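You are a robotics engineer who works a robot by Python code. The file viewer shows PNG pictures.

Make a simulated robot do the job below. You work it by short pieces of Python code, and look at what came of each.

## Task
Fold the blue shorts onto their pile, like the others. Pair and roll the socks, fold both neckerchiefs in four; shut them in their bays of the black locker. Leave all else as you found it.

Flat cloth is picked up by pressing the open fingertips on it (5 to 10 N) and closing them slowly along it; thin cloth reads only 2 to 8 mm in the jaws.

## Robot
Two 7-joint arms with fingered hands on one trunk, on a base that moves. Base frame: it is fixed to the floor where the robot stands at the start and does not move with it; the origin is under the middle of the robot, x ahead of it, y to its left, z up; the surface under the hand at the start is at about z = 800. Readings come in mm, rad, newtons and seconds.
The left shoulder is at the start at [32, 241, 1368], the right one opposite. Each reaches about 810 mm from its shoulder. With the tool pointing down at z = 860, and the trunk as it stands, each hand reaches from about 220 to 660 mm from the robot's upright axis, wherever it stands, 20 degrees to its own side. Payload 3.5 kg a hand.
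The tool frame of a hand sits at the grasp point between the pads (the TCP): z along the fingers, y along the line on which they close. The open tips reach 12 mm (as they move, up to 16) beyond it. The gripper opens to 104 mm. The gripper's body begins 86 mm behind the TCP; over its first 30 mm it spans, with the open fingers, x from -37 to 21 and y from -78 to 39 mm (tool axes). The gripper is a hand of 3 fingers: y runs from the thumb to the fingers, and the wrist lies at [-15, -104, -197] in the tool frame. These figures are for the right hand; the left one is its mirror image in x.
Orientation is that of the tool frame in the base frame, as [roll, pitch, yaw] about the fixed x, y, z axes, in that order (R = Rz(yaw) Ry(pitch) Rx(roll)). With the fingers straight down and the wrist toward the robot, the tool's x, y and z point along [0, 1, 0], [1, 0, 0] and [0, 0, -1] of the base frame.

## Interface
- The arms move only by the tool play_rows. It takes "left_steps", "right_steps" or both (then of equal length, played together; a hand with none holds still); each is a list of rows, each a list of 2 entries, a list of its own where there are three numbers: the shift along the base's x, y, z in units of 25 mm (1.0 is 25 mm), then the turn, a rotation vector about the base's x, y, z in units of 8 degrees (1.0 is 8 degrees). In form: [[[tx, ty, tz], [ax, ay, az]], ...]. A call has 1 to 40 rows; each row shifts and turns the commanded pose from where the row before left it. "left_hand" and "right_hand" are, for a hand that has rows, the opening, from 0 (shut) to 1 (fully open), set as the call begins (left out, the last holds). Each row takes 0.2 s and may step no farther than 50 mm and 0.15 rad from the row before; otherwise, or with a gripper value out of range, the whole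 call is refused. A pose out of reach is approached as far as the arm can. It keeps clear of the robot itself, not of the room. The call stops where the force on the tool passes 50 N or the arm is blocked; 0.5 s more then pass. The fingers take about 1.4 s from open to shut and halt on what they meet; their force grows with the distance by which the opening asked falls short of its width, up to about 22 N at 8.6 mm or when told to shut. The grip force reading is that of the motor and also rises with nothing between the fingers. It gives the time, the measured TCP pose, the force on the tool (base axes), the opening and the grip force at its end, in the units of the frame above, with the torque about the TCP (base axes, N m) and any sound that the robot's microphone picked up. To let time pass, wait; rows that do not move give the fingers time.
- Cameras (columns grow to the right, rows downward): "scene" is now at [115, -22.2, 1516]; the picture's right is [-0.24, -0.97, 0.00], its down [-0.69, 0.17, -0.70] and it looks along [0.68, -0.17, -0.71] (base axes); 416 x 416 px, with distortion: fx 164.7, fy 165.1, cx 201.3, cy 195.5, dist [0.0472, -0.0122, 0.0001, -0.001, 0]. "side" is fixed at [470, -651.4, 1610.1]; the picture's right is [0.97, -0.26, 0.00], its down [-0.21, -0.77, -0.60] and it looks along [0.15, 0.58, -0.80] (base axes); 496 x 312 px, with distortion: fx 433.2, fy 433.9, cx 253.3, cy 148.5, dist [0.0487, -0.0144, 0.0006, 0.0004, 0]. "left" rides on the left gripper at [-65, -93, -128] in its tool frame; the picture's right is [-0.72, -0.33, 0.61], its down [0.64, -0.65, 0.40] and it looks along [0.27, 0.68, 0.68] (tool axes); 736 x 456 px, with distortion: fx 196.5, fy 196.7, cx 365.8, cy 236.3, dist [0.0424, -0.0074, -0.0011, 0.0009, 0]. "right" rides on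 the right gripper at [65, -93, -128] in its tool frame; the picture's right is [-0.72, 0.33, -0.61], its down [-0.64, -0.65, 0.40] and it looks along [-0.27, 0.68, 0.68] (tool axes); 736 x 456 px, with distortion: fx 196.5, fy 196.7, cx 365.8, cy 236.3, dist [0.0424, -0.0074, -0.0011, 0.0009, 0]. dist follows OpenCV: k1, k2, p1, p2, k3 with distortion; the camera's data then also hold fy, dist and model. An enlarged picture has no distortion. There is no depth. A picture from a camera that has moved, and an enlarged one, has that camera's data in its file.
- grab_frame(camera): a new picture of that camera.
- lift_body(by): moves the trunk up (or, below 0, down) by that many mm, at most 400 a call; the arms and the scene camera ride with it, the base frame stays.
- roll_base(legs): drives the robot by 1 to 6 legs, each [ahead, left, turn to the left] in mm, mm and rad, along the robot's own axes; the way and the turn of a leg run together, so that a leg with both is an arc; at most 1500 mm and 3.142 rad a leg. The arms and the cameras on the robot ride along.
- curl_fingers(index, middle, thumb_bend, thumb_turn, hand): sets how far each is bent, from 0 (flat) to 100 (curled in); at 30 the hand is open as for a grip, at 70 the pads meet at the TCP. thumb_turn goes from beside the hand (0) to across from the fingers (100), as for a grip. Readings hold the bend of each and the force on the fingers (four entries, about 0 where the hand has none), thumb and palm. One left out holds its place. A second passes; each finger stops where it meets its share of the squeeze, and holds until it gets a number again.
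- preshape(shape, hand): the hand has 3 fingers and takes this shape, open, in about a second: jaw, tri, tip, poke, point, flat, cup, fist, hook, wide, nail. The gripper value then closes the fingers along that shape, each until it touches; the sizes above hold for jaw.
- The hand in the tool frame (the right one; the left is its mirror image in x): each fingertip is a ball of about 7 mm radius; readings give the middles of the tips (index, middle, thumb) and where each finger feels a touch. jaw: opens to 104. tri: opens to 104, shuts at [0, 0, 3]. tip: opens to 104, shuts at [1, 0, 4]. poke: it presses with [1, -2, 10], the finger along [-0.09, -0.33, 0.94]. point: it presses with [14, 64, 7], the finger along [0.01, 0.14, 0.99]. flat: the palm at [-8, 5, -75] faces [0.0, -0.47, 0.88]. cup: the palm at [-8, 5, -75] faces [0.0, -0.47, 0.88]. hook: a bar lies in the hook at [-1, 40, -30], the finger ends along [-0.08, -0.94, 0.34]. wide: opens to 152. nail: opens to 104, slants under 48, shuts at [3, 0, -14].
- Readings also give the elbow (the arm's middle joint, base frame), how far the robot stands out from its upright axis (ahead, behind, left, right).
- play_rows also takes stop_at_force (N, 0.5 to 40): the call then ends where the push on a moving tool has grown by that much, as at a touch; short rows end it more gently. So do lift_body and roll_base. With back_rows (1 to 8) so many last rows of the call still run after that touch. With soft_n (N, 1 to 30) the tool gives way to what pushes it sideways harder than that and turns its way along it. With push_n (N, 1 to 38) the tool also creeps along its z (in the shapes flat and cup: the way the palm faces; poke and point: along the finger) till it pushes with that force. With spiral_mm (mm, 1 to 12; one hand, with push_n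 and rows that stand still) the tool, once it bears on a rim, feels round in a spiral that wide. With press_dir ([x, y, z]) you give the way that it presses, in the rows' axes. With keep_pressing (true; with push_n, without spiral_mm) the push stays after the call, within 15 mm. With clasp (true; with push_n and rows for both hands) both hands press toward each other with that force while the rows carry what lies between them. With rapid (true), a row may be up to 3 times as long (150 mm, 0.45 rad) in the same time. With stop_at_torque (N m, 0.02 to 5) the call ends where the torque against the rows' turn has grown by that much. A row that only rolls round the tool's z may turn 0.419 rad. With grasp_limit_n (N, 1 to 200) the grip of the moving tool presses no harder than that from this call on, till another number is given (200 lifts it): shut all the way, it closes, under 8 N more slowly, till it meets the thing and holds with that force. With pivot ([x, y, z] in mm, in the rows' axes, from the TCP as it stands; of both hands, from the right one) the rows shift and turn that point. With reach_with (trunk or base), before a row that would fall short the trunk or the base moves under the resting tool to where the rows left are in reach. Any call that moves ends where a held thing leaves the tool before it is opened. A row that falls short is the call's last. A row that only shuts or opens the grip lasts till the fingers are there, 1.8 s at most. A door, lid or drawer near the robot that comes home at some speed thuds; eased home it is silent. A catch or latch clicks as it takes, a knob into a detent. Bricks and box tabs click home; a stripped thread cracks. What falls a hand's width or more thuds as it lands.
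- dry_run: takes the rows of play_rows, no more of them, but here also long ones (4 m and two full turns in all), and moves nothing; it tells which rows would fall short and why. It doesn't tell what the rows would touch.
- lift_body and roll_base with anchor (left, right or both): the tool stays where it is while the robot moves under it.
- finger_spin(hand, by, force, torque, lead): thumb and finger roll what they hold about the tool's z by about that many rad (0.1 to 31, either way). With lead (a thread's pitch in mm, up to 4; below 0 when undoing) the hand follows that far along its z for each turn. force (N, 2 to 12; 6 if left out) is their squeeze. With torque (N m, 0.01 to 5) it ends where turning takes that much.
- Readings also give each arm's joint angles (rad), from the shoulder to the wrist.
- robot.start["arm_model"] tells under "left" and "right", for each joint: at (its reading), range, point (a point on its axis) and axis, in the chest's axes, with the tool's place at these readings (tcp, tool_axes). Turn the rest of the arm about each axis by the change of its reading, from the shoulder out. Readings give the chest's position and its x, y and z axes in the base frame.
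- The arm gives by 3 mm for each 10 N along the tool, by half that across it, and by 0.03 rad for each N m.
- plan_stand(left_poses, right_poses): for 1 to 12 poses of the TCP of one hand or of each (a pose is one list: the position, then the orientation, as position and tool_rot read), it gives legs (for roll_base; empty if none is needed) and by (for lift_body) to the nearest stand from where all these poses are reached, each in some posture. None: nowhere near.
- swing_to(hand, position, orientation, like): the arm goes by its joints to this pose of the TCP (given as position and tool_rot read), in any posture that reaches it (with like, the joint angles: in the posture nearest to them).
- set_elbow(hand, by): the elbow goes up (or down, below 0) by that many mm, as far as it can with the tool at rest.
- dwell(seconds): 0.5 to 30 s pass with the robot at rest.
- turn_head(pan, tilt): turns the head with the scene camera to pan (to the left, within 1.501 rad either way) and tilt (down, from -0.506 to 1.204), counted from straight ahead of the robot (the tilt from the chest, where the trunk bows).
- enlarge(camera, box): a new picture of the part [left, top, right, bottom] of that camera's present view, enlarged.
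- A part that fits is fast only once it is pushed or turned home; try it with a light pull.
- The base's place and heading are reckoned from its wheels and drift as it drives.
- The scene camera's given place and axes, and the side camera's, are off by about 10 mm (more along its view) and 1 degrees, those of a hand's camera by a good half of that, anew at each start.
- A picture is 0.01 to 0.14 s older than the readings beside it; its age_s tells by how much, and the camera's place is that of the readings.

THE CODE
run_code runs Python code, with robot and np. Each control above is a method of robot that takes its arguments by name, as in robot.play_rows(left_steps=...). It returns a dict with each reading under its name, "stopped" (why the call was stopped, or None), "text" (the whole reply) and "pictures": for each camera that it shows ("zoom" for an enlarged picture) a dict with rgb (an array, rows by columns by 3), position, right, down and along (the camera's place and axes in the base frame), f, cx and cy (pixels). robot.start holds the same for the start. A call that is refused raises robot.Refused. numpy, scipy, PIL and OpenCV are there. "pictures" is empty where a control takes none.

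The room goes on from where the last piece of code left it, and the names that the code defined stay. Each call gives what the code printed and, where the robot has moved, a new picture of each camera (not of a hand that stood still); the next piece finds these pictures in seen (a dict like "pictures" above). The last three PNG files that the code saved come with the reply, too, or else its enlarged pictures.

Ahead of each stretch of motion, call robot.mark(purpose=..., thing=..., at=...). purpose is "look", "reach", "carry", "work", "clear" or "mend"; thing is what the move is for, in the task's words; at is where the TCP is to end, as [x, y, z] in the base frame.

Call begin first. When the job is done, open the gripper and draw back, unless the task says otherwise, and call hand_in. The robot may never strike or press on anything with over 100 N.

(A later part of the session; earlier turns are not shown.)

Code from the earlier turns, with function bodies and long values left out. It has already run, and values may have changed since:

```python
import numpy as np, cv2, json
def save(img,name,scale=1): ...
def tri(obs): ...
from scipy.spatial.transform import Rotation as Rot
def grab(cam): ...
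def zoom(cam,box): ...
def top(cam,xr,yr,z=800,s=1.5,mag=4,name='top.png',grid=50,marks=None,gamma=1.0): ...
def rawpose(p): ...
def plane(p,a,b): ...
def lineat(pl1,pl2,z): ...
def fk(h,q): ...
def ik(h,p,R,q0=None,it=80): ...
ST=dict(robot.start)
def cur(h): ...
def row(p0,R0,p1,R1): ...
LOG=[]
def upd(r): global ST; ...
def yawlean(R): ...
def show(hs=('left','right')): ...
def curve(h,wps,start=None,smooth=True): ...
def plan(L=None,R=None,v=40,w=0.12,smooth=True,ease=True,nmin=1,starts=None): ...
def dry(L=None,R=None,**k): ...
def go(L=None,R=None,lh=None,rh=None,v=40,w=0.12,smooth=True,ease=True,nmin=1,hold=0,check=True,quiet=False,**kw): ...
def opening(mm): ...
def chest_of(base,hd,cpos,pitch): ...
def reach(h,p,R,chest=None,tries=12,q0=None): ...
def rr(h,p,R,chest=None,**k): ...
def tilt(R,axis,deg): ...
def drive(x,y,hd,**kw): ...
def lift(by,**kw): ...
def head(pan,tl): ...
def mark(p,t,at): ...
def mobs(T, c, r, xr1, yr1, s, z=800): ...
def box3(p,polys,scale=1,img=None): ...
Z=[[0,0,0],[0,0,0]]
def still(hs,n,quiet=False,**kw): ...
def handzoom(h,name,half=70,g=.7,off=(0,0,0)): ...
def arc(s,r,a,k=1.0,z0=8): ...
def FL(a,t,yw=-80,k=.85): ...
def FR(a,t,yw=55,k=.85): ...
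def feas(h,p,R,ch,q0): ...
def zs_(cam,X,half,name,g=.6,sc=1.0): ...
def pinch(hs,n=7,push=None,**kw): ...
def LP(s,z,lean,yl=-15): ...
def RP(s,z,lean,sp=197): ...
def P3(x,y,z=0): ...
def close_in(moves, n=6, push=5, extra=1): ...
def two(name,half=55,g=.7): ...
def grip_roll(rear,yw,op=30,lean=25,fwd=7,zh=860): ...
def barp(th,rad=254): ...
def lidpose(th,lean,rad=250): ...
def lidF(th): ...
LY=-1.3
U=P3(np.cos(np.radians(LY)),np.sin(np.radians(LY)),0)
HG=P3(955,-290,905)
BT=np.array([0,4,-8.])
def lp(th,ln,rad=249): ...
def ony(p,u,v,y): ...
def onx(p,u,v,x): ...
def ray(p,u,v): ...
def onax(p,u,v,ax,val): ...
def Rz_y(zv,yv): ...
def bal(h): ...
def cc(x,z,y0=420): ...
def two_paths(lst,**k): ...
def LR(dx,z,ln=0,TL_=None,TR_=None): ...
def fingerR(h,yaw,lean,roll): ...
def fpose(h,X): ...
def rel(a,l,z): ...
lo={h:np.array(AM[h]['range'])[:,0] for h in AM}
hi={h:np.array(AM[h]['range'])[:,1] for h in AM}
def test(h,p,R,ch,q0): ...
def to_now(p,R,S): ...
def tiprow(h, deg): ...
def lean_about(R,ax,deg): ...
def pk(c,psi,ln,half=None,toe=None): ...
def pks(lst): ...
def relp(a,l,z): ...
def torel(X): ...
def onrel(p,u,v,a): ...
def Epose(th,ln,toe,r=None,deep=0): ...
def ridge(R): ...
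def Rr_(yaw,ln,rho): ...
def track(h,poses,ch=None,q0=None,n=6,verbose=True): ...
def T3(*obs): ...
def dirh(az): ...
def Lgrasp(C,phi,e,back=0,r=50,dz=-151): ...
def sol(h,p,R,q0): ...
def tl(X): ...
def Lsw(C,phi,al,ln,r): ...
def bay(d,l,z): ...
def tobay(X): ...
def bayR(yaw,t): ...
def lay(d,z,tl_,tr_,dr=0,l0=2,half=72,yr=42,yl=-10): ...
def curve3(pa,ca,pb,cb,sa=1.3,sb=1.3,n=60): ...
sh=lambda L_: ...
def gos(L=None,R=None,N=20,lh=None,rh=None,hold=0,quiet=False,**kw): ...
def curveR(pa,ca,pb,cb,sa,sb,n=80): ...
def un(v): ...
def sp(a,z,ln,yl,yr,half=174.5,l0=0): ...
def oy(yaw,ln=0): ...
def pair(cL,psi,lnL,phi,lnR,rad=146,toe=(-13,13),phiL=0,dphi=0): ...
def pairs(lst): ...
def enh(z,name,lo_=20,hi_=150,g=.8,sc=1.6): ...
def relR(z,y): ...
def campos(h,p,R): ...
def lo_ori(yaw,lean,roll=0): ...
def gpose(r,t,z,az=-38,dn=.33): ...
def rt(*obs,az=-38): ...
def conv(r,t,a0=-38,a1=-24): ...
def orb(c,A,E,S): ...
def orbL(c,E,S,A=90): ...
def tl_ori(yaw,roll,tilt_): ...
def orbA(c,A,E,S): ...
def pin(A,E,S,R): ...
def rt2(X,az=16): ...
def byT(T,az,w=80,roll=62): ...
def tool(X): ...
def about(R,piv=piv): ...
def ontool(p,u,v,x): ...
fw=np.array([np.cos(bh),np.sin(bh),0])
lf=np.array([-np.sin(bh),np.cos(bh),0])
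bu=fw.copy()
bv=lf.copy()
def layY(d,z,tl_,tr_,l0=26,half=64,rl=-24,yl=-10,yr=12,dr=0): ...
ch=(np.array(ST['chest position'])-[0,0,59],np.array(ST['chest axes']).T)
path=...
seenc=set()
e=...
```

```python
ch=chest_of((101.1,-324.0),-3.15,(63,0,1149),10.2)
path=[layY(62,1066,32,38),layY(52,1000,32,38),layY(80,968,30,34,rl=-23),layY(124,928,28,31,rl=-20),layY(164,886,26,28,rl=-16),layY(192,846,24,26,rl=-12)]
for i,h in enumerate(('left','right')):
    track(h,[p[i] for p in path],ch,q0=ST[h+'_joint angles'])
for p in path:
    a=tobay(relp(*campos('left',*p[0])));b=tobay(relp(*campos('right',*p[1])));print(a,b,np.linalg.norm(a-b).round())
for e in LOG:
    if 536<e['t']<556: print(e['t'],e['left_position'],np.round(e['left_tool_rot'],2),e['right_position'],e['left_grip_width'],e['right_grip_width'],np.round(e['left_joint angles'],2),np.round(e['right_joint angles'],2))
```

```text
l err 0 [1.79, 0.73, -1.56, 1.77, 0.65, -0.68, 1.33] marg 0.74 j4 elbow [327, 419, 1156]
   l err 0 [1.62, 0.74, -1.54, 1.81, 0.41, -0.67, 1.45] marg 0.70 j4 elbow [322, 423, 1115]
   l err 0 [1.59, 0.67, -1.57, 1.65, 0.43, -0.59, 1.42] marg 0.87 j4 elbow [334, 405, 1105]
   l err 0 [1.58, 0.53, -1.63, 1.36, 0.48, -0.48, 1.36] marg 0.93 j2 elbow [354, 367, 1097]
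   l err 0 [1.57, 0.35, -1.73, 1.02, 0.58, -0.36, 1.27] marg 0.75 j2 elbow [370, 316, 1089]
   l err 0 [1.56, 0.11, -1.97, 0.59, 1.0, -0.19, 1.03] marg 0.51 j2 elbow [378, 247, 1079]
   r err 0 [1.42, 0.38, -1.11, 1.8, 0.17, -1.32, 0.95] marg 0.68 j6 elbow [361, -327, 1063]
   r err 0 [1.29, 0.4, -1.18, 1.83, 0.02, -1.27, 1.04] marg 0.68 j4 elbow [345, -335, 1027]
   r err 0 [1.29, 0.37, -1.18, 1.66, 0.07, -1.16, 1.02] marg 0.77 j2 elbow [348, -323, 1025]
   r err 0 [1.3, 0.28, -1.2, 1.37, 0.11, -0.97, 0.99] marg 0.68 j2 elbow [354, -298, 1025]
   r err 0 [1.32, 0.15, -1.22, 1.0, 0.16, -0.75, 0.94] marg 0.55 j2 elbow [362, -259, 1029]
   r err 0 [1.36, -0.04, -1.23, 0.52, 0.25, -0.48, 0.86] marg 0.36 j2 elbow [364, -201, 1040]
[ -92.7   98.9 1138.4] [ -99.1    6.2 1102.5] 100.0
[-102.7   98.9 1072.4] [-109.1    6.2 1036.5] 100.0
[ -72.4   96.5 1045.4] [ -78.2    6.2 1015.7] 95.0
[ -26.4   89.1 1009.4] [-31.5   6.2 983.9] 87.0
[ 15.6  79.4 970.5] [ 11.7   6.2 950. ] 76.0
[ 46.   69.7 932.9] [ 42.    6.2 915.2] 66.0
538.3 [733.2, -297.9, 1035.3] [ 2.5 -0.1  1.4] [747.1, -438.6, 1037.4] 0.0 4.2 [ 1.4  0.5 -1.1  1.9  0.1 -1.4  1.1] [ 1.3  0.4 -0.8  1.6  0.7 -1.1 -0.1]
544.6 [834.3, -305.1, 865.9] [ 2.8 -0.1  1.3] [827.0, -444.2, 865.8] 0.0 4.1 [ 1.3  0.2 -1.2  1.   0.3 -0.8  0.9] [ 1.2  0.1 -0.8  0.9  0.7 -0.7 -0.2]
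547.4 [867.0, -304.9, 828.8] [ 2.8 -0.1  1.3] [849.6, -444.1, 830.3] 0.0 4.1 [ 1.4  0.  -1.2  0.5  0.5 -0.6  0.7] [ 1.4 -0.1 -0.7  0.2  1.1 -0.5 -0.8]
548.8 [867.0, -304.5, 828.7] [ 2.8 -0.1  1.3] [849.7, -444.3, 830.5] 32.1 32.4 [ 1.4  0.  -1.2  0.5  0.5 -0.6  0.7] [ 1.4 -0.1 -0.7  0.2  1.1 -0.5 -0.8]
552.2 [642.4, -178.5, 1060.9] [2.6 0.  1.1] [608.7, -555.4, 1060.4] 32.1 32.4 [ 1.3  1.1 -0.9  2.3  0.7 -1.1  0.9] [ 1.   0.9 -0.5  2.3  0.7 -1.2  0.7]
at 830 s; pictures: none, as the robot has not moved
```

```python
path=[layY(62,1066,32,38),layY(52,1000,32,38),layY(80,968,31,35),layY(124,928,29,31,rl=-23,yr=13),layY(164,886,27,27,rl=-22,yr=14),layY(191,846,26,24,rl=-21,yr=15)]
for i,h in enumerate(('left','right')):
    track(h,[p[i] for p in path],ch,q0=ST[h+'_joint angles'])
for p in path:
    a=tobay(relp(*campos('left',*p[0])));b=tobay(relp(*campos('right',*p[1])));print(a,b,np.linalg.norm(a-b).round())
print(lo['left'],hi['left'])
```

```text
l err 0 [1.79, 0.73, -1.56, 1.77, 0.65, -0.68, 1.33] marg 0.74 j4 elbow [327, 419, 1156]
   l err 0 [1.62, 0.74, -1.54, 1.81, 0.41, -0.67, 1.45] marg 0.70 j4 elbow [322, 423, 1115]
   l err 0 [1.57, 0.67, -1.56, 1.65, 0.4, -0.56, 1.43] marg 0.86 j4 elbow [332, 406, 1101]
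   l err 0 [1.56, 0.54, -1.62, 1.35, 0.46, -0.41, 1.37] marg 0.94 j3 elbow [351, 371, 1093]
   l err 0 [1.58, 0.36, -1.78, 0.98, 0.64, -0.21, 1.3] marg 0.76 j2 elbow [369, 321, 1089]
   l err 0 [1.6, 0.08, -2.33, 0.51, 0.94, 0.11, 1.5] marg 0.24 j3 elbow [379, 243, 1082]
   r err 0 [1.42, 0.38, -1.11, 1.8, 0.17, -1.32, 0.95] marg 0.68 j6 elbow [361, -327, 1063]
   r err 0 [1.29, 0.4, -1.18, 1.83, 0.02, -1.27, 1.04] marg 0.68 j4 elbow [345, -335, 1027]
   r err 0 [1.28, 0.37, -1.19, 1.66, 0.05, -1.15, 1.03] marg 0.77 j2 elbow [347, -324, 1023]
   r err 0 [1.3, 0.29, -1.21, 1.37, 0.12, -0.96, 0.98] marg 0.69 j2 elbow [355, -300, 1026]
   r err 0 [1.34, 0.16, -1.23, 0.99, 0.23, -0.74, 0.88] marg 0.56 j2 elbow [363, -261, 1033]
   r err 0 [1.39, -0.05, -1.25, 0.47, 0.43, -0.46, 0.68] marg 0.35 j2 elbow [366, -198, 1048]
[ -92.7   98.9 1138.4] [ -99.1    6.2 1102.5] 100.0
[-102.7   98.9 1072.4] [-109.1    6.2 1036.5] 100.0
[ -73.4   98.9 1043.1] [ -79.     6.2 1012.9] 98.0
[ -27.    96.5 1008. ] [-32.1   4.4 983.5] 95.0
[ 15.6  94.  970.9] [ 11.5   2.6 951.9] 93.0
[ 43.8  91.6 933.1] [ 41.5   0.7 919.6] 92.0
[-1.2 -0.4 -2.6  0.  -2.9 -2.  -3. ] [3.  2.6 2.6 2.5 2.9 2.  3. ]
at 830 s; pictures: none, as the robot has not moved
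```

```python
a,b=layY(62,1125,32,38)
mark('carry','yellow neckerchief',b[0]-[0,0,59])
gos([a],[b],N=8)
lift(-59)
for h in('left','right'): print(h,tobay(cur(h)[0]),ST[h+'_grip_width'],ST[h+'_ft_force'])
z=zs_('side',bay(60,26,900),230,'a.png',.6,1.0)
z2=zs_('scene',bay(60,26,930),230,'b.png',.6,1.0)
```

```text
t 832.2 stopped: None base [101.0, -324.3, -0.055] chest [144.9, -329.0, 1208.5]
left [ 760.6 -277.9 1125.1] yaw -15 z [0.4, -0.42, -0.81] F [0.5, 0.0, 0.7] w 0.1 gf 22.5 ff [0.0, 0.1, 0.1, 0.1, 0.1, 0.0] q [1.759, 0.693, -1.587, 1.681, 0.693, -0.623, 1.295]
right [ 752.8 -407.6 1124.9] yaw 12 z [0.62, -0.04, -0.79] F [-0.1, 0.8, 0.4] w 6.5 gf 22.1 ff [0.1, 0.0, 0.0, 0.1, 0.1, 0.0] q [1.388, 0.36, -1.127, 1.719, 0.173, -1.269, 0.948]
["left joints allow a turn about the tool's z of: [0.349, -2.443]", "right joints allow a turn about the tool's z of: [2.094, -2.269]"]
chest [162.3, -331.6, 1149.3] [[0.9829, -0.0511, -0.1767], [0.052, 0.9986, 0.0001], [0.1764, -0.0093, 0.9843]] [-243.0, 511.0] out [686.0, 240.0, 462.0, 317.0]
left [  61.8   89.5 1068.5] 0.1 [0.2, -0.3, -0.8]
right [  61.9  -39.  1067.3] 6.5 [-0.7, 0.3, -0.6]
Traceback (most recent call last):
  File "code370", line 6, in <module>
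    z=zs_('side',bay(60,26,900),230,'a.png',.6,1.0)
  File "code37", line 3, in zs_
    z=zoom_at(cam,X,half);save(255*(z['rgb']/255)**g,name,sc);return z
  File "code8", line 18, in zoom_at
    return zoom(cam,[u-hx,v-hy,u+hx,v+hy])
  File "code8", line 12, in zoom
    def zoom(cam,box): return fix(robot.enlarge(camera=cam,box=[float(b) for b in box])['pictures']['zoom'],cam)
                                  ~~~~~~~~~~~~~^^^^^^^^^^^^^^^^^^^^^^^^^^^^^^^^^^^^^^^^
Refused: -235.28205128205127 is not a number from 0 to 496
at 834 s; pictures: scene, right, left, side
```

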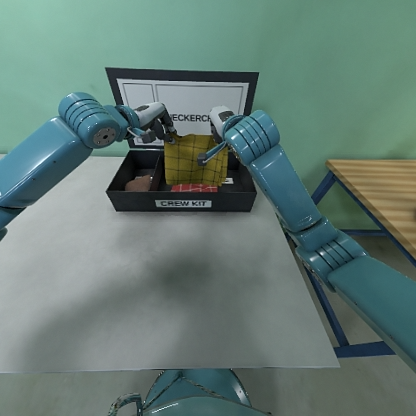

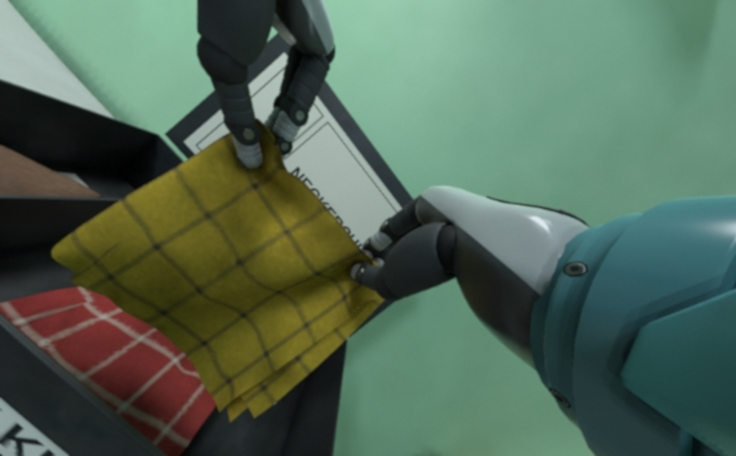

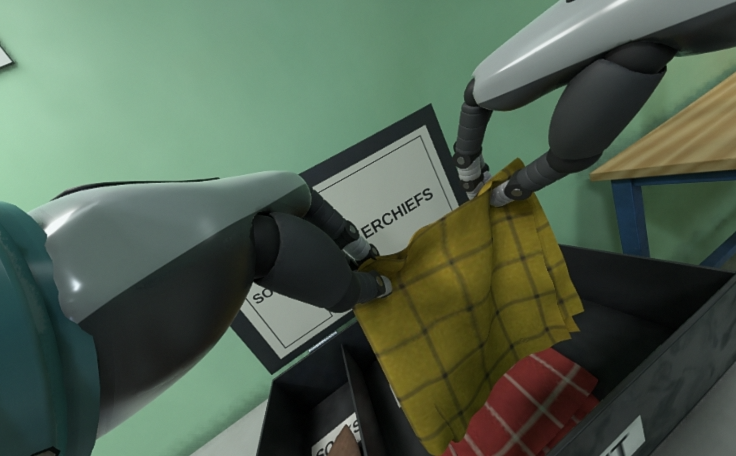

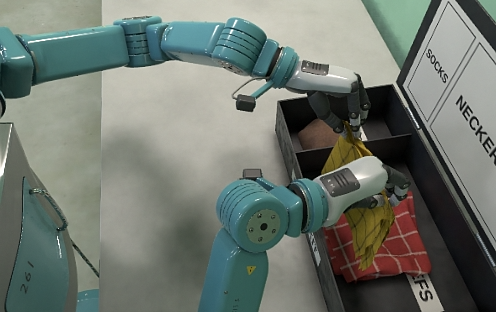

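```python
pl=grab('left');pr=grab('right');ps=grab('side');pc=grab('scene')
def TB(*obs):
    X,e=tri(list(obs)); return tobay(X).round(),e
print('right corner',TB((pl,583,312),(pr,255,416)))
print('right corner2',TB((pl,580,332),(pr,232,420)))
z1=zoom('scene',[140,115,260,215]);save(255*(z1['rgb']/255)**.6,'a.png',1)
z2=zoom('side',[290,120,450,300]);save(255*(z2['rgb']/255)**.6,'b.png',1)
print(z1['rgb'].shape,z2['rgb'].shape)
```

```text
right corner (array([ 47., -78., 907.]), [0.9, 0.9])
right corner2 (array([ 47., -68., 888.]), [1.6, 1.6])
(416, 416, 3) (312, 496, 3)
at 834 s; pictures: a.png, b.png
```

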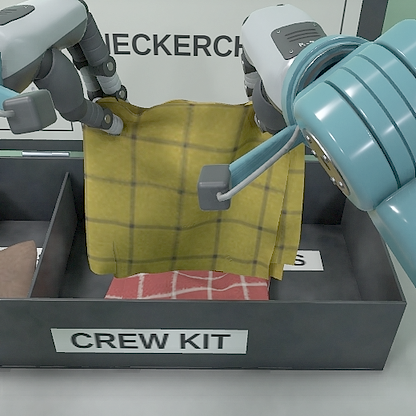

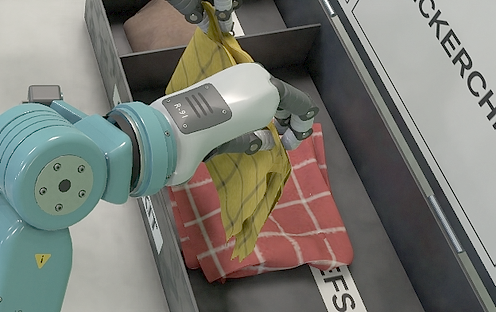

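```python
print('left corner',TB((pr,52,250),(z1,92,272)))
print('left corner2',TB((pr,78,285),(z1,118,279)))
print('mid',TB((pl,520,357),(z1,200,271)))
print('red front right',TB((pl,598,383),(z2,213,280)))
```

```text
left corner (array([ 36., 119., 904.]), [3.1, 3.1])
left corner2 (array([ 45.,  96., 886.]), [2.7, 2.7])
mid (array([ 53.,   4., 894.]), [5.6, 5.6])
red front right (array([ 32., -61., 821.]), [6.7, 6.7])
at 834 s; pictures: none, as the robot has not moved
```

```python
path=[layY(43,1003,32,38),layY(74,968,31,35),layY(120,928,29,31,rl=-23,yr=13),layY(160,886,27,27,rl=-22,yr=14)]
mark('carry','yellow neckerchief',path[-1][1][0])
gos([p[0] for p in path],[p[1] for p in path],N=22)
z2=zoom('side',[290,120,450,300]);save(255*(z2['rgb']/255)**.6,'b.png',1.5)
```

```text
t 838.6 stopped: None base [101.0, -324.3, -0.055] chest [164.0, -331.2, 1149.5]
left [ 859.4 -284.2  883.9] yaw -14 z [0.34, -0.38, -0.86] F [0.1, -0.6, 0.1] w 0.1 gf 22.2 ff [0.1, 0.0, 0.1, 0.1, 0.0, 0.0] q [1.244, 0.318, -1.047, 0.997, 0.784, -0.449, 0.513]
right [ 851.5 -411.6  884.1] yaw 12 z [0.45, -0.03, -0.89] F [-0.3, 0.5, -0.1] w 6.4 gf 22.0 ff [0.1, 0.0, 0.0, 0.1, 0.0, 0.0] q [1.155, 0.058, -0.833, 1.014, 0.056, -0.789, 0.6]
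["left joints allow a turn about the tool's z of: [0.0, -1.396]", "right joints allow a turn about the tool's z of: [0.873, -0.698]"]
at 839 s; pictures: scene, right, left, side, b.png
```

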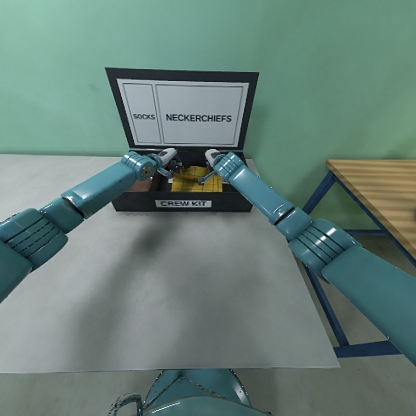

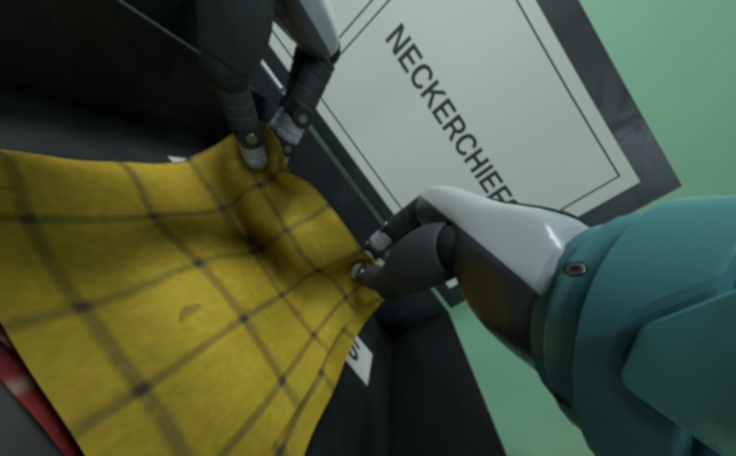

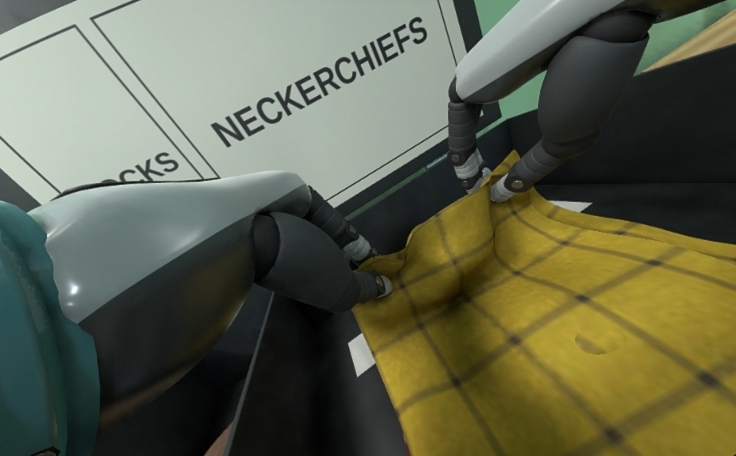

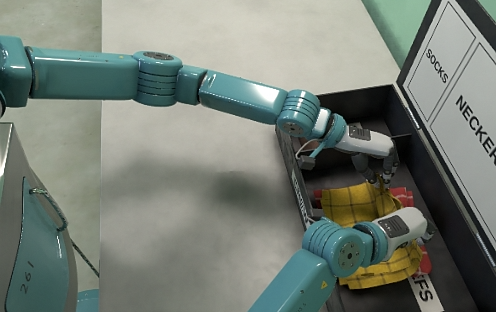

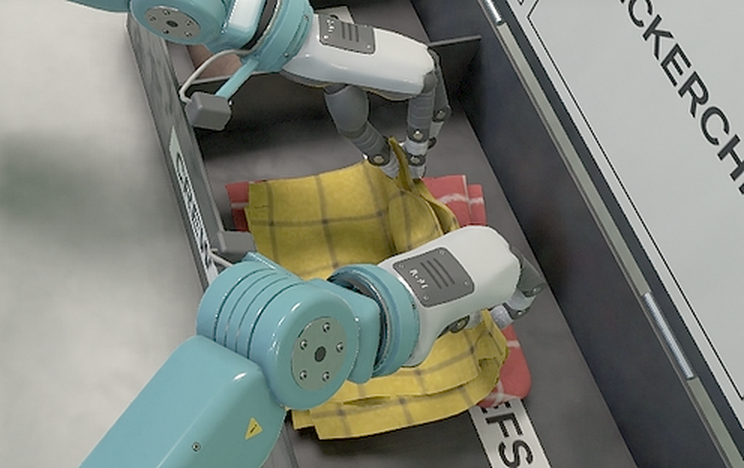

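```python
for tl_,d in((24,191),(18,191),(14,188)):
    a,b=layY(d,840,tl_,tl_,rl=-19,yr=15,half=65)
    print(tl_,d)
    track('left',[a]);track('right',[(b[0]+[0,0,3],b[1])])
    A=tobay(relp(*campos('left',*a)));Bc=tobay(relp(*campos('right',*b)));print(A,Bc,np.linalg.norm(A-Bc).round())
```

```text
24 191
   l err 0 [1.34, 0.09, -1.09, 0.45, 1.31, -0.31, -0.07] marg 0.42 j4 elbow [365, 239, 1037]
   r err 0 [1.3, -0.11, -0.84, 0.45, 0.19, -0.48, 0.47] marg 0.29 j2 elbow [360, -189, 1035]
[ 46.4  87.7 931.2] [ 41.5  -0.3 913.6] 90.0
18 191
   l err 4 [1.41, -0.03, -0.96, 0.2, 1.44, -0.43, -0.31] marg 0.16 j4 elbow [372, 206, 1063]
   r err 5 [1.42, -0.2, -0.8, 0.2, 0.42, -0.46, 0.24] marg 0.16 j4 elbow [366, -164, 1070]
[ 56.7  87.7 945.9] [ 50.   -0.3 928.8] 90.0
14 188
   l err 8 [1.43, -0.03, -0.98, 0.2, 1.4, -0.5, -0.23] marg 0.16 j4 elbow [373, 206, 1068]
   r err 11 [1.48, -0.21, -1.17, 0.13, 0.86, -0.49, 0.2] marg 0.09 j4 elbow [369, -174, 1071]
[ 61.4  87.7 955. ] [ 53.5  -0.3 938.4] 90.0
at 839 s; pictures: none, as the robot has not moved
```

```python
a,b=layY(189,839,21,21,rl=-19,yr=15,half=65); b=(b[0]+[0,0,3],b[1])
mark('carry','yellow neckerchief',b[0])
gos([a],[b],N=9,stop_at_force=6)
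z2=zoom('side',[290,120,450,300]);save(255*(z2['rgb']/255)**.6,'b.png',1.5)
```

```text
t 841.6 stopped: None base [101.0, -324.3, -0.055] chest [164.2, -331.0, 1149.3]
left [ 888.6 -284.4  838.6] yaw -14 z [0.27, -0.34, -0.9] F [0.5, -0.2, 0.4] w 0.1 gf 22.3 ff [0.0, 0.0, 0.0, 0.0, 0.1, 0.1] q [1.382, 0.014, -1.031, 0.283, 1.473, -0.37, -0.295]
right [ 882.4 -413.4  841.3] yaw 13 z [0.36, -0.02, -0.93] F [-0.7, 0.9, -1.1] w 6.4 gf 21.9 ff [0.0, 0.0, 0.0, 0.1, 0.0, 0.0] q [1.381, -0.129, -1.016, 0.339, 0.431, -0.454, 0.442]
["left joints allow a turn about the tool's z of: [0.0, 0.0]", "right joints allow a turn about the tool's z of: [0.175, 0.0]"]
at 842 s; pictures: scene, right, left, side, b.png
```

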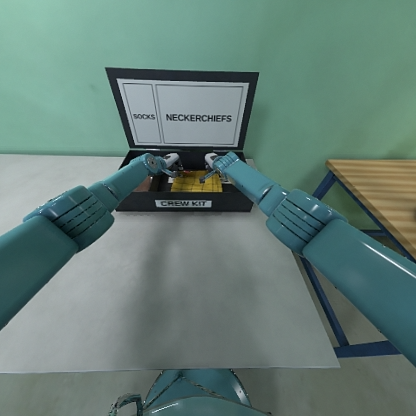

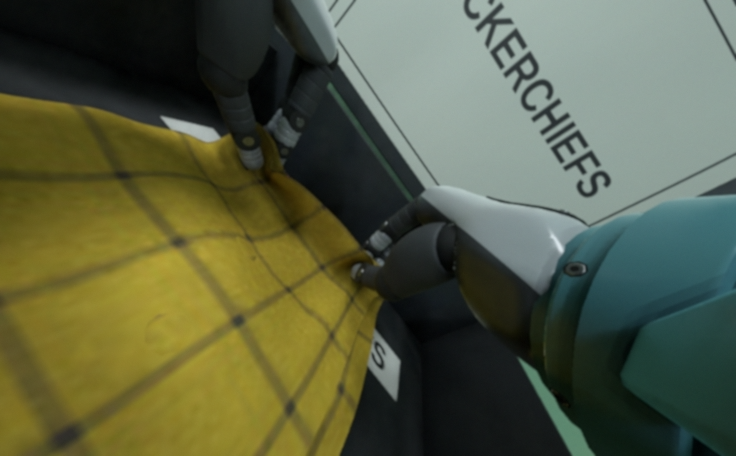

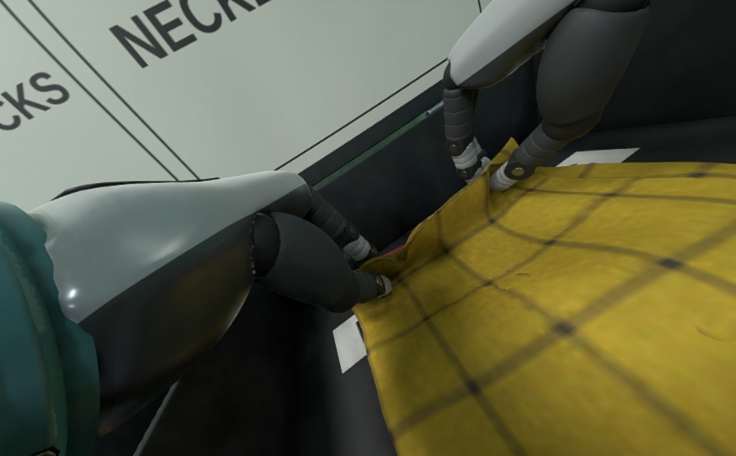

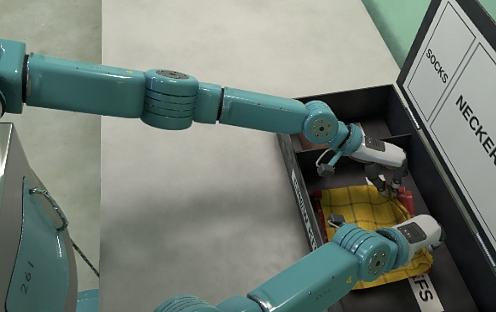

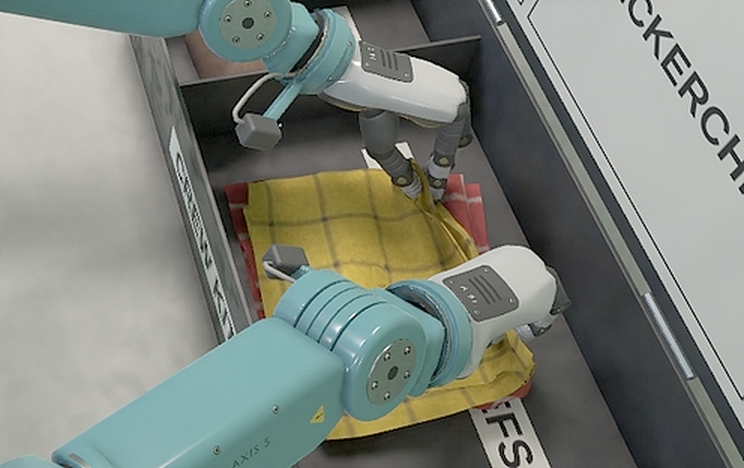

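```python
mark('clear','yellow neckerchief',cur('right')[0])
r=upd(robot.play_rows(left_steps=[Z]*3,right_steps=[Z]*3,left_hand=34/104,right_hand=34/152));show(['left','right'])
z2=zoom('side',[290,120,450,300]);save(255*(z2['rgb']/255)**.6,'b.png',1.5)
```

```text
t 843.1 stopped: None base [101.0, -324.3, -0.055] chest [164.0, -331.1, 1149.4]
left [ 888.4 -284.5  838.7] yaw -14 z [0.27, -0.34, -0.9] F [0.1, 0.7, 1.1] w 33.1 gf 0.1 ff [0.1, 0.0, 0.0, 0.1, 0.0, 0.0] q [1.382, 0.014, -1.031, 0.283, 1.471, -0.37, -0.291]
right [ 882.1 -413.7  841.4] yaw 13 z [0.36, -0.02, -0.93] F [0.2, -0.4, 0.0] w 33.7 gf 0.1 ff [0.1, 0.1, 0.1, 0.1, 0.0, 0.1] q [1.381, -0.129, -1.016, 0.339, 0.429, -0.456, 0.442]
["left joints allow a turn about the tool's z of: [0.0, 0.0]", "right joints allow a turn about the tool's z of: [0.175, 0.0]"]
at 843 s; pictures: scene, right, left, side, b.png
```

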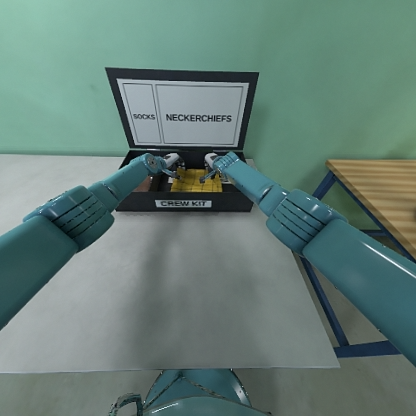

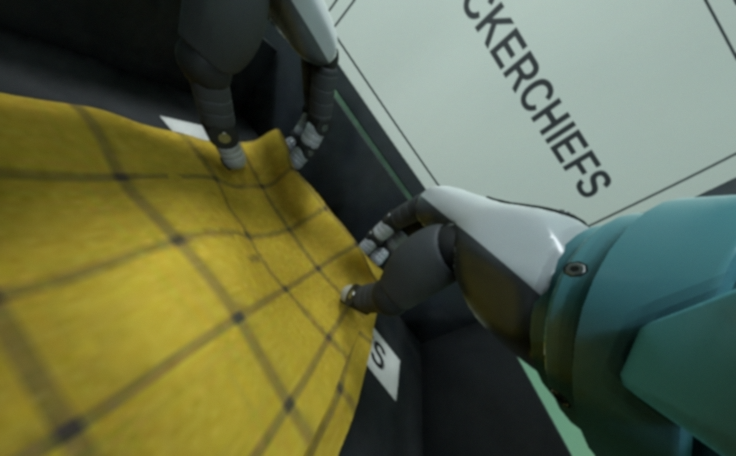

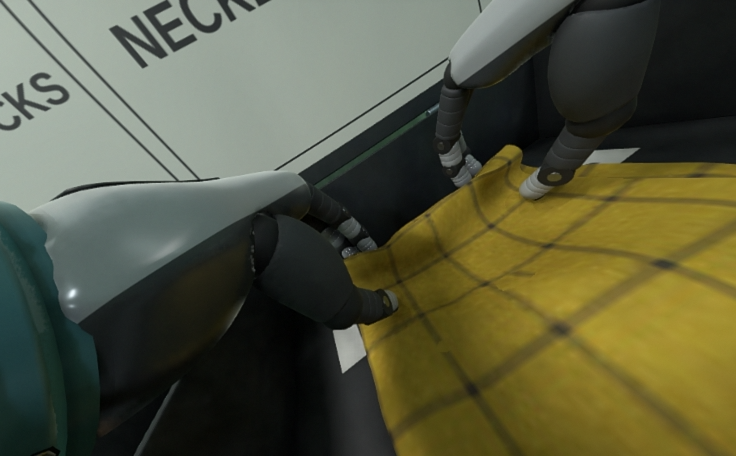

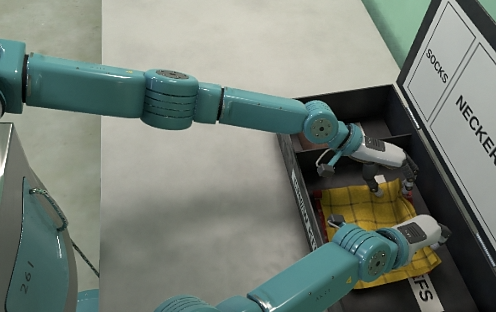

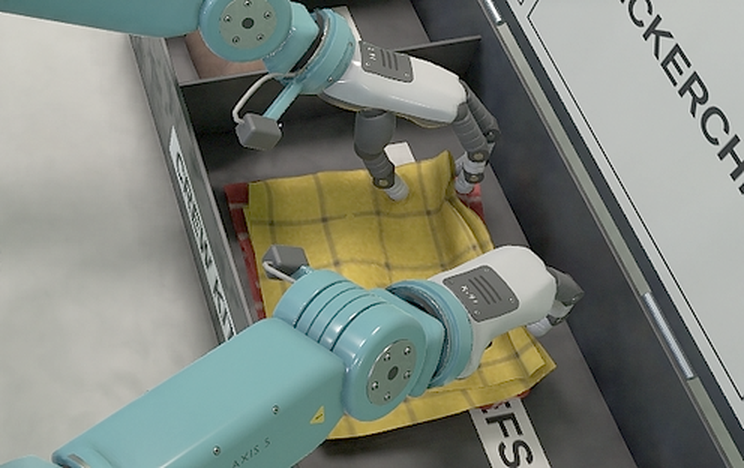

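```python
for i,e in enumerate(LOG):
    if e['t']<140:
        R_=Rot.from_euler('xyz',e['right_tool_rot']).as_matrix()
        print(i,e['t'],'base',e['robot x, y, heading'],'ch',e['chest position'],'R',e['right_position'],np.round(R_[:,2],2).tolist(),'w',e['right_grip_width'],'F',e['right_ft_force'],'L',e['left_position'],np.round(e['left_tool_rot'],2).tolist(),e.get('stopped'))
print(HG,U,LY,BT)
```

```text
3] R [804.5, 202.3, 842.2] [0.02, 0.42, -0.91] w 50.0 F [0.1, -0.3, 1.3] L [447.6, 128.1, 846.5] [-2.58, -0.13, 0.14] None
16 45.9 base [123.3, 243.3, 0.057] ch [186.1, 248.8, 1149.2] R [618.3, 97.8, 930.9] [-0.0, 0.01, -1.0] w 50.0 F [0.5, -0.7, 0.4] L [539.0, 469.0, 928.7] [3.14, 0.0, 1.13] None
17 48.8 base [123.2, 243.3, 0.057] ch [184.8, 249.0, 1148.6] R [659.9, 127.2, 811.9] [0.01, -0.0, -1.0] w 95.4 F [-0.3, -1.0, 3.5] L [659.4, 283.2, 817.7] [-3.14, -0.0, 1.22] None
18 50.8 base [123.2, 243.3, 0.057] ch [184.8, 248.9, 1148.6] R [659.8, 127.3, 811.6] [0.01, -0.0, -1.0] w 95.2 F [-0.2, 0.2, 2.0] L [661.8, 323.6, 815.7] [3.14, -0.0, 1.22] None
19 57.3 base [123.2, 243.3, 0.057] ch [185.2, 249.0, 1148.2] R [684.3, 242.7, 818.2] [-0.0, -0.01, -1.0] w 33.8 F [0.5, 0.0, 1.8] L [570.2, 479.3, 909.7] [-3.14, 0.0, 1.31] None
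20 61.1 base [123.2, 243.3, 0.057] ch [185.1, 249.0, 1148.2] R [684.1, 242.4, 818.3] [-0.0, -0.01, -1.0] w 0.0 F [-0.5, -1.0, 2.3] L [570.2, 479.2, 909.7] [-3.14, 0.0, 1.31] None
21 61.7 base [123.2, 243.3, 0.057] ch [185.1, 249.0, 1148.2] R [683.9, 242.5, 818.1] [-0.0, -0.01, -1.0] w 0.0 F [-0.8, -0.3, 1.7] L [570.2, 479.2, 909.7] [-3.14, 0.0, 1.31] None
22 63.9 base [123.2, 243.3, 0.057] ch [185.3, 249.0, 1148.2] R [691.2, 200.6, 888.0] [-0.0, -0.01, -1.0] w 0.0 F [0.8, -0.2, -1.1] L [570.4, 479.3, 909.6] [-3.14, 0.0, 1.31] None
23 65.9 base [123.2, 243.3, 0.057] ch [184.9, 249.2, 1148.3] R [690.2, 142.1, 823.1] [0.01, 0.25, -0.97] w 0.0 F [-0.6, 0.9, 4.1] L [570.1, 479.4, 909.7] [-3.14, 0.0, 1.31] None
24 67.9 base [123.2, 243.3, 0.057] ch [185.3, 249.2, 1148.2] R [689.1, 110.1, 824.2] [-0.0, -0.0, -1.0] w 0.0 F [-0.5, 1.4, 0.3] L [570.5, 479.5, 909.6] [-3.14, 0.0, 1.31] None
25 70.6 base [123.2, 243.3, 0.057] ch [185.3, 249.7, 1150.3] R [580.5, 103.2, 820.3] [0.0, 0.0, -1.0] w 11.3 F [0.7, 0.4, 1.0] L [570.5, 479.4, 909.5] [-3.14, 0.0, 1.31] None
26 73.8 base [123.2, 243.3, 0.057] ch [185.2, 249.6, 1150.3] R [470.7, 176.8, 819.2] [-0.01, -0.0, -1.0] w 34.8 F [-0.8, 0.4, 0.7] L [570.4, 479.4, 909.6] [-3.14, 0.0, 1.31] None
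27 77.7 base [123.2, 243.3, 0.057] ch [185.1, 249.7, 1150.3] R [470.8, 176.5, 819.3] [-0.01, -0.0, -1.0] w 0.0 F [-0.3, -1.2, 0.8] L [570.3, 479.4, 909.6] [-3.14, 0.0, 1.31] None
28 78.6 base [123.3, 243.3, 0.057] ch [185.3, 249.7, 1150.3] R [471.5, 175.5, 818.6] [-0.0, -0.0, -1.0] w 0.0 F [1.8, 0.3, 2.9] L [570.4, 479.4, 909.5] [-3.14, 0.0, 1.31] None
29 81.4 base [123.2, 243.3, 0.057] ch [186.5, 249.4, 1149.2] R [450.2, 76.1, 827.2] [0.0, 0.17, -0.98] w 0.0 F [1.3, 0.2, 0.7] L [570.4, 479.5, 909.6] [-3.14, 0.0, 1.31] None
30 83.9 base [123.2, 243.3, 0.057] ch [186.6, 249.4, 1149.2] R [443.2, 34.4, 819.3] [0.0, 0.17, -0.99] w 14.8 F [1.1, 0.2, 0.9] L [570.4, 479.5, 909.5] [-3.14, 0.0, 1.31] None
31 89.1 base [123.2, 243.3, 0.057] ch [186.6, 249.4, 1149.1] R [586.3, 38.8, 886.1] [0.0, 0.0, -1.0] w 71.5 F [0.1, 0.1, -0.4] L [607.5, 317.8, 864.7] [3.14, -0.0, 1.36] None
32 90.5 base [123.2, 243.2, 0.057] ch [186.4, 248.6, 1149.6] R [586.2, 38.6, 886.6] [0.0, 0.0, -1.0] w 71.5 F [0.6, 0.3, -0.8] L [620.2, 304.4, 819.1] [3.14, -0.0, 1.44] None
33 90.9 base [123.2, 243.3, 0.057] ch [186.3, 248.6, 1149.6] R [586.1, 38.6, 886.5] [0.0, 0.0, -1.0] w 71.5 F [0.5, 0.1, 0.4] L [619.2, 304.5, 816.8] [3.14, -0.0, 1.44] None
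34 93.0 base [123.2, 243.3, 0.057] ch [186.2, 248.6, 1149.6] R [586.0, 38.6, 886.5] [0.0, 0.0, -1.0] w 71.5 F [0.1, -0.5, 0.2] L [619.0, 304.5, 817.3] [3.14, -0.0, 1.44] None
35 93.7 base [123.2, 243.3, 0.057] ch [186.1, 248.6, 1149.6] R [586.0, 38.7, 886.6] [0.0, 0.0, -1.0] w 71.5 F [-0.2, -0.7, 1.2] L [620.0, 304.4, 818.6] [3.14, -0.0, 1.44] None
36 95.2 base [123.2, 243.3, 0.057] ch [186.6, 250.4, 1148.3] R [587.1, 39.1, 887.7] [0.0, 0.0, -1.0] w 71.5 F [-0.1, 0.1, 0.6] L [624.9, 336.1, 854.8] [-3.14, -0.0, 1.44] None
37 98.3 base [123.2, 243.3, 0.057] ch [186.7, 250.3, 1148.3] R [592.6, 87.8, 838.1] [-0.0, -0.0, -1.0] w 26.2 F [0.1, 1.0, -0.3] L [625.0, 335.9, 854.6] [-3.14, -0.0, 1.44] None
38 99.9 base [123.2, 243.3, 0.057] ch [186.6, 250.3, 1148.3] R [589.6, 114.9, 816.3] [-0.0, -0.0, -1.0] w 47.3 F [-0.1, -0.1, 1.5] L [625.0, 335.9, 854.6] [-3.14, -0.0, 1.44] None
39 101.2 base [123.2, 243.3, 0.057] ch [186.1, 250.4, 1148.3] R [589.5, 115.2, 815.6] [0.0, 0.01, -1.0] w 46.6 F [-1.2, -0.4, 6.6] L [624.7, 336.0, 854.7] [-3.14, -0.0, 1.44] None
40 103.5 base [123.2, 243.3, 0.057] ch [186.3, 250.6, 1148.3] R [592.4, 134.5, 815.3] [0.0, 0.0, -1.0] w 0.1 F [-0.6, 2.2, 6.6] L [624.8, 336.1, 854.7] [-3.14, -0.0, 1.44] None
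41 104.2 base [123.2, 243.3, 0.057] ch [186.4, 250.5, 1148.3] R [592.7, 134.2, 815.4] [0.0, 0.0, -1.0] w 0.1 F [0.0, 0.6, 5.3] L [624.9, 336.0, 854.7] [-3.14, -0.0, 1.44] None
42 105.4 base [123.2, 243.3, 0.057] ch [186.7, 250.4, 1148.2] R [589.6, 122.0, 816.4] [0.0, 0.0, -1.0] w 28.8 F [0.3, 0.1, 1.5] L [625.1, 336.1, 854.7] [-3.14, -0.0, 1.44] None
43 106.6 base [123.2, 243.3, 0.057] ch [186.6, 250.2, 1148.2] R [589.5, 119.6, 825.2] [0.01, 0.08, -1.0] w 60.5 F [-0.1, -0.1, 1.3] L [625.0, 335.9, 854.7] [-3.14, -0.0, 1.44] None
44 107.2 base [123.2, 243.3, 0.057] ch [186.7, 250.4, 1148.2] R [590.0, 124.0, 816.0] [0.01, 0.08, -1.0] w 60.6 F [-1.1, -0.4, -0.1] L [625.1, 336.0, 854.6] [-3.14, -0.0, 1.44] None
45 108.2 base [123.2, 243.3, 0.057] ch [186.2, 250.5, 1148.3] R [590.0, 124.1, 814.6] [0.01, 0.07, -1.0] w 61.1 F [-1.1, -0.3, 8.3] L [624.7, 336.1, 854.5] [-3.14, -0.0, 1.44] None
46 110.9 base [123.2, 243.2, 0.057] ch [186.2, 250.3, 1148.3] R [591.7, 143.2, 816.1] [0.02, 0.08, -1.0] w 5.6 F [0.9, -0.9, 9.0] L [624.7, 335.7, 854.8] [-3.14, -0.0, 1.44] None
47 111.8 base [123.3, 243.3, 0.057] ch [186.4, 250.4, 1148.3] R [593.5, 144.5, 816.8] [0.02, 0.08, -1.0] w 0.0 F [1.4, 1.9, 5.6] L [624.9, 335.8, 854.7] [-3.14, -0.0, 1.44] None
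48 113.9 base [123.2, 243.3, 0.057] ch [186.8, 250.4, 1148.2] R [596.7, 137.1, 897.8] [-0.01, -0.0, -1.0] w 0.0 F [0.7, 3.8, -1.2] L [610.4, 338.7, 900.2] [-3.14, 0.01, 1.4] None
49 115.1 base [123.2, 243.3, 0.057] ch [186.8, 250.3, 1148.2] R [601.3, 140.5, 913.4] [-0.0, -0.0, -1.0] w 0.0 F [0.6, 2.2, -1.1] L [605.8, 339.8, 915.2] [3.14, -0.0, 1.39] None
50 118.7 base [123.3, 243.3, 0.057] ch [130.9, 246.9, 1404.1] R [601.3, 138.5, 1166.2] [0.01, -0.0, -1.0] w 0.0 F [0.1, 3.0, -0.9] L [607.0, 337.5, 1168.3] [-3.14, -0.0, 1.39] None
51 123.3 base [41.8, 887.6, 0.008] ch [49.4, 887.4, 1402.9] R [513.7, 755.2, 1167.8] [-0.0, -0.01, -1.0] w 0.0 F [-0.8, 3.3, -2.5] L [530.4, 952.7, 1169.2] [-3.14, -0.0, 1.34] None
52 127.3 base [41.8, 887.8, 0.008] ch [49.3, 887.4, 1402.9] R [679.7, 790.4, 1152.4] [0.26, -0.01, -0.97] w 0.0 F [0.1, 2.1, -1.8] L [689.6, 986.1, 1152.2] [3.01, -0.03, 1.31] None
53 130.4 base [41.8, 887.8, 0.008] ch [49.4, 887.3, 1402.6] R [556.2, 799.5, 1034.2] [0.37, -0.01, -0.93] w 0.0 F [0.6, 1.9, -0.6] L [567.5, 994.0, 1035.1] [2.93, -0.04, 1.31] None
54 134.5 base [41.8, 887.8, 0.008] ch [49.0, 887.4, 1403.0] R [390.8, 803.5, 883.2] [0.58, -0.03, -0.82] w 0.0 F [-0.6, 4.3, 1.0] L [399.5, 1002.8, 880.0] [2.82, -0.13, 1.15] None
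55 135.2 base [41.8, 887.8, 0.008] ch [49.0, 887.2, 1403.0] R [390.6, 803.2, 883.0] [0.58, -0.03, -0.82] w 0.0 F [0.4, 3.0, 0.3] L [398.7, 1002.2, 880.2] [2.82, -0.13, 1.15] None
56 137.1 base [41.8, 887.8, 0.008] ch [49.0, 887.2, 1403.0] R [389.9, 785.6, 880.6] [0.58, -0.03, -0.82] w 0.0 F [-0.8, 2.8, -0.4] L [398.2, 999.3, 881.2] [2.81, -0.12, 1.15] stopped in row 5 (right hand): the force on the tool changed by as much as was asked; the commanded pose now lies on the row's line, as far along as the tool got
57 138.1 base [41.8, 887.8, 0.008] ch [49.0, 887.2, 1403.0] R [389.5, 771.7, 879.4] [0.57, -0.04, -0.82] w 29.5 F [0.0, -1.1, -0.1] L [399.5, 1001.9, 880.2] [2.82, -0.12, 1.15] None
58 139.1 base [41.8, 887.8, 0.008] ch [49.0, 887.3, 1403.0] R [388.1, 762.7, 885.6] [0.57, -0.04, -0.82] w 42.6 F [0.4, 0.0, -0.7] L [393.1, 1001.7, 885.8] [2.81, -0.12, 1.15] None
[ 955. -290.  905.] [ 1. -0.  0.] -1.3 [ 0.  4. -8.]
at 843 s; pictures: none, as the robot has not moved
```

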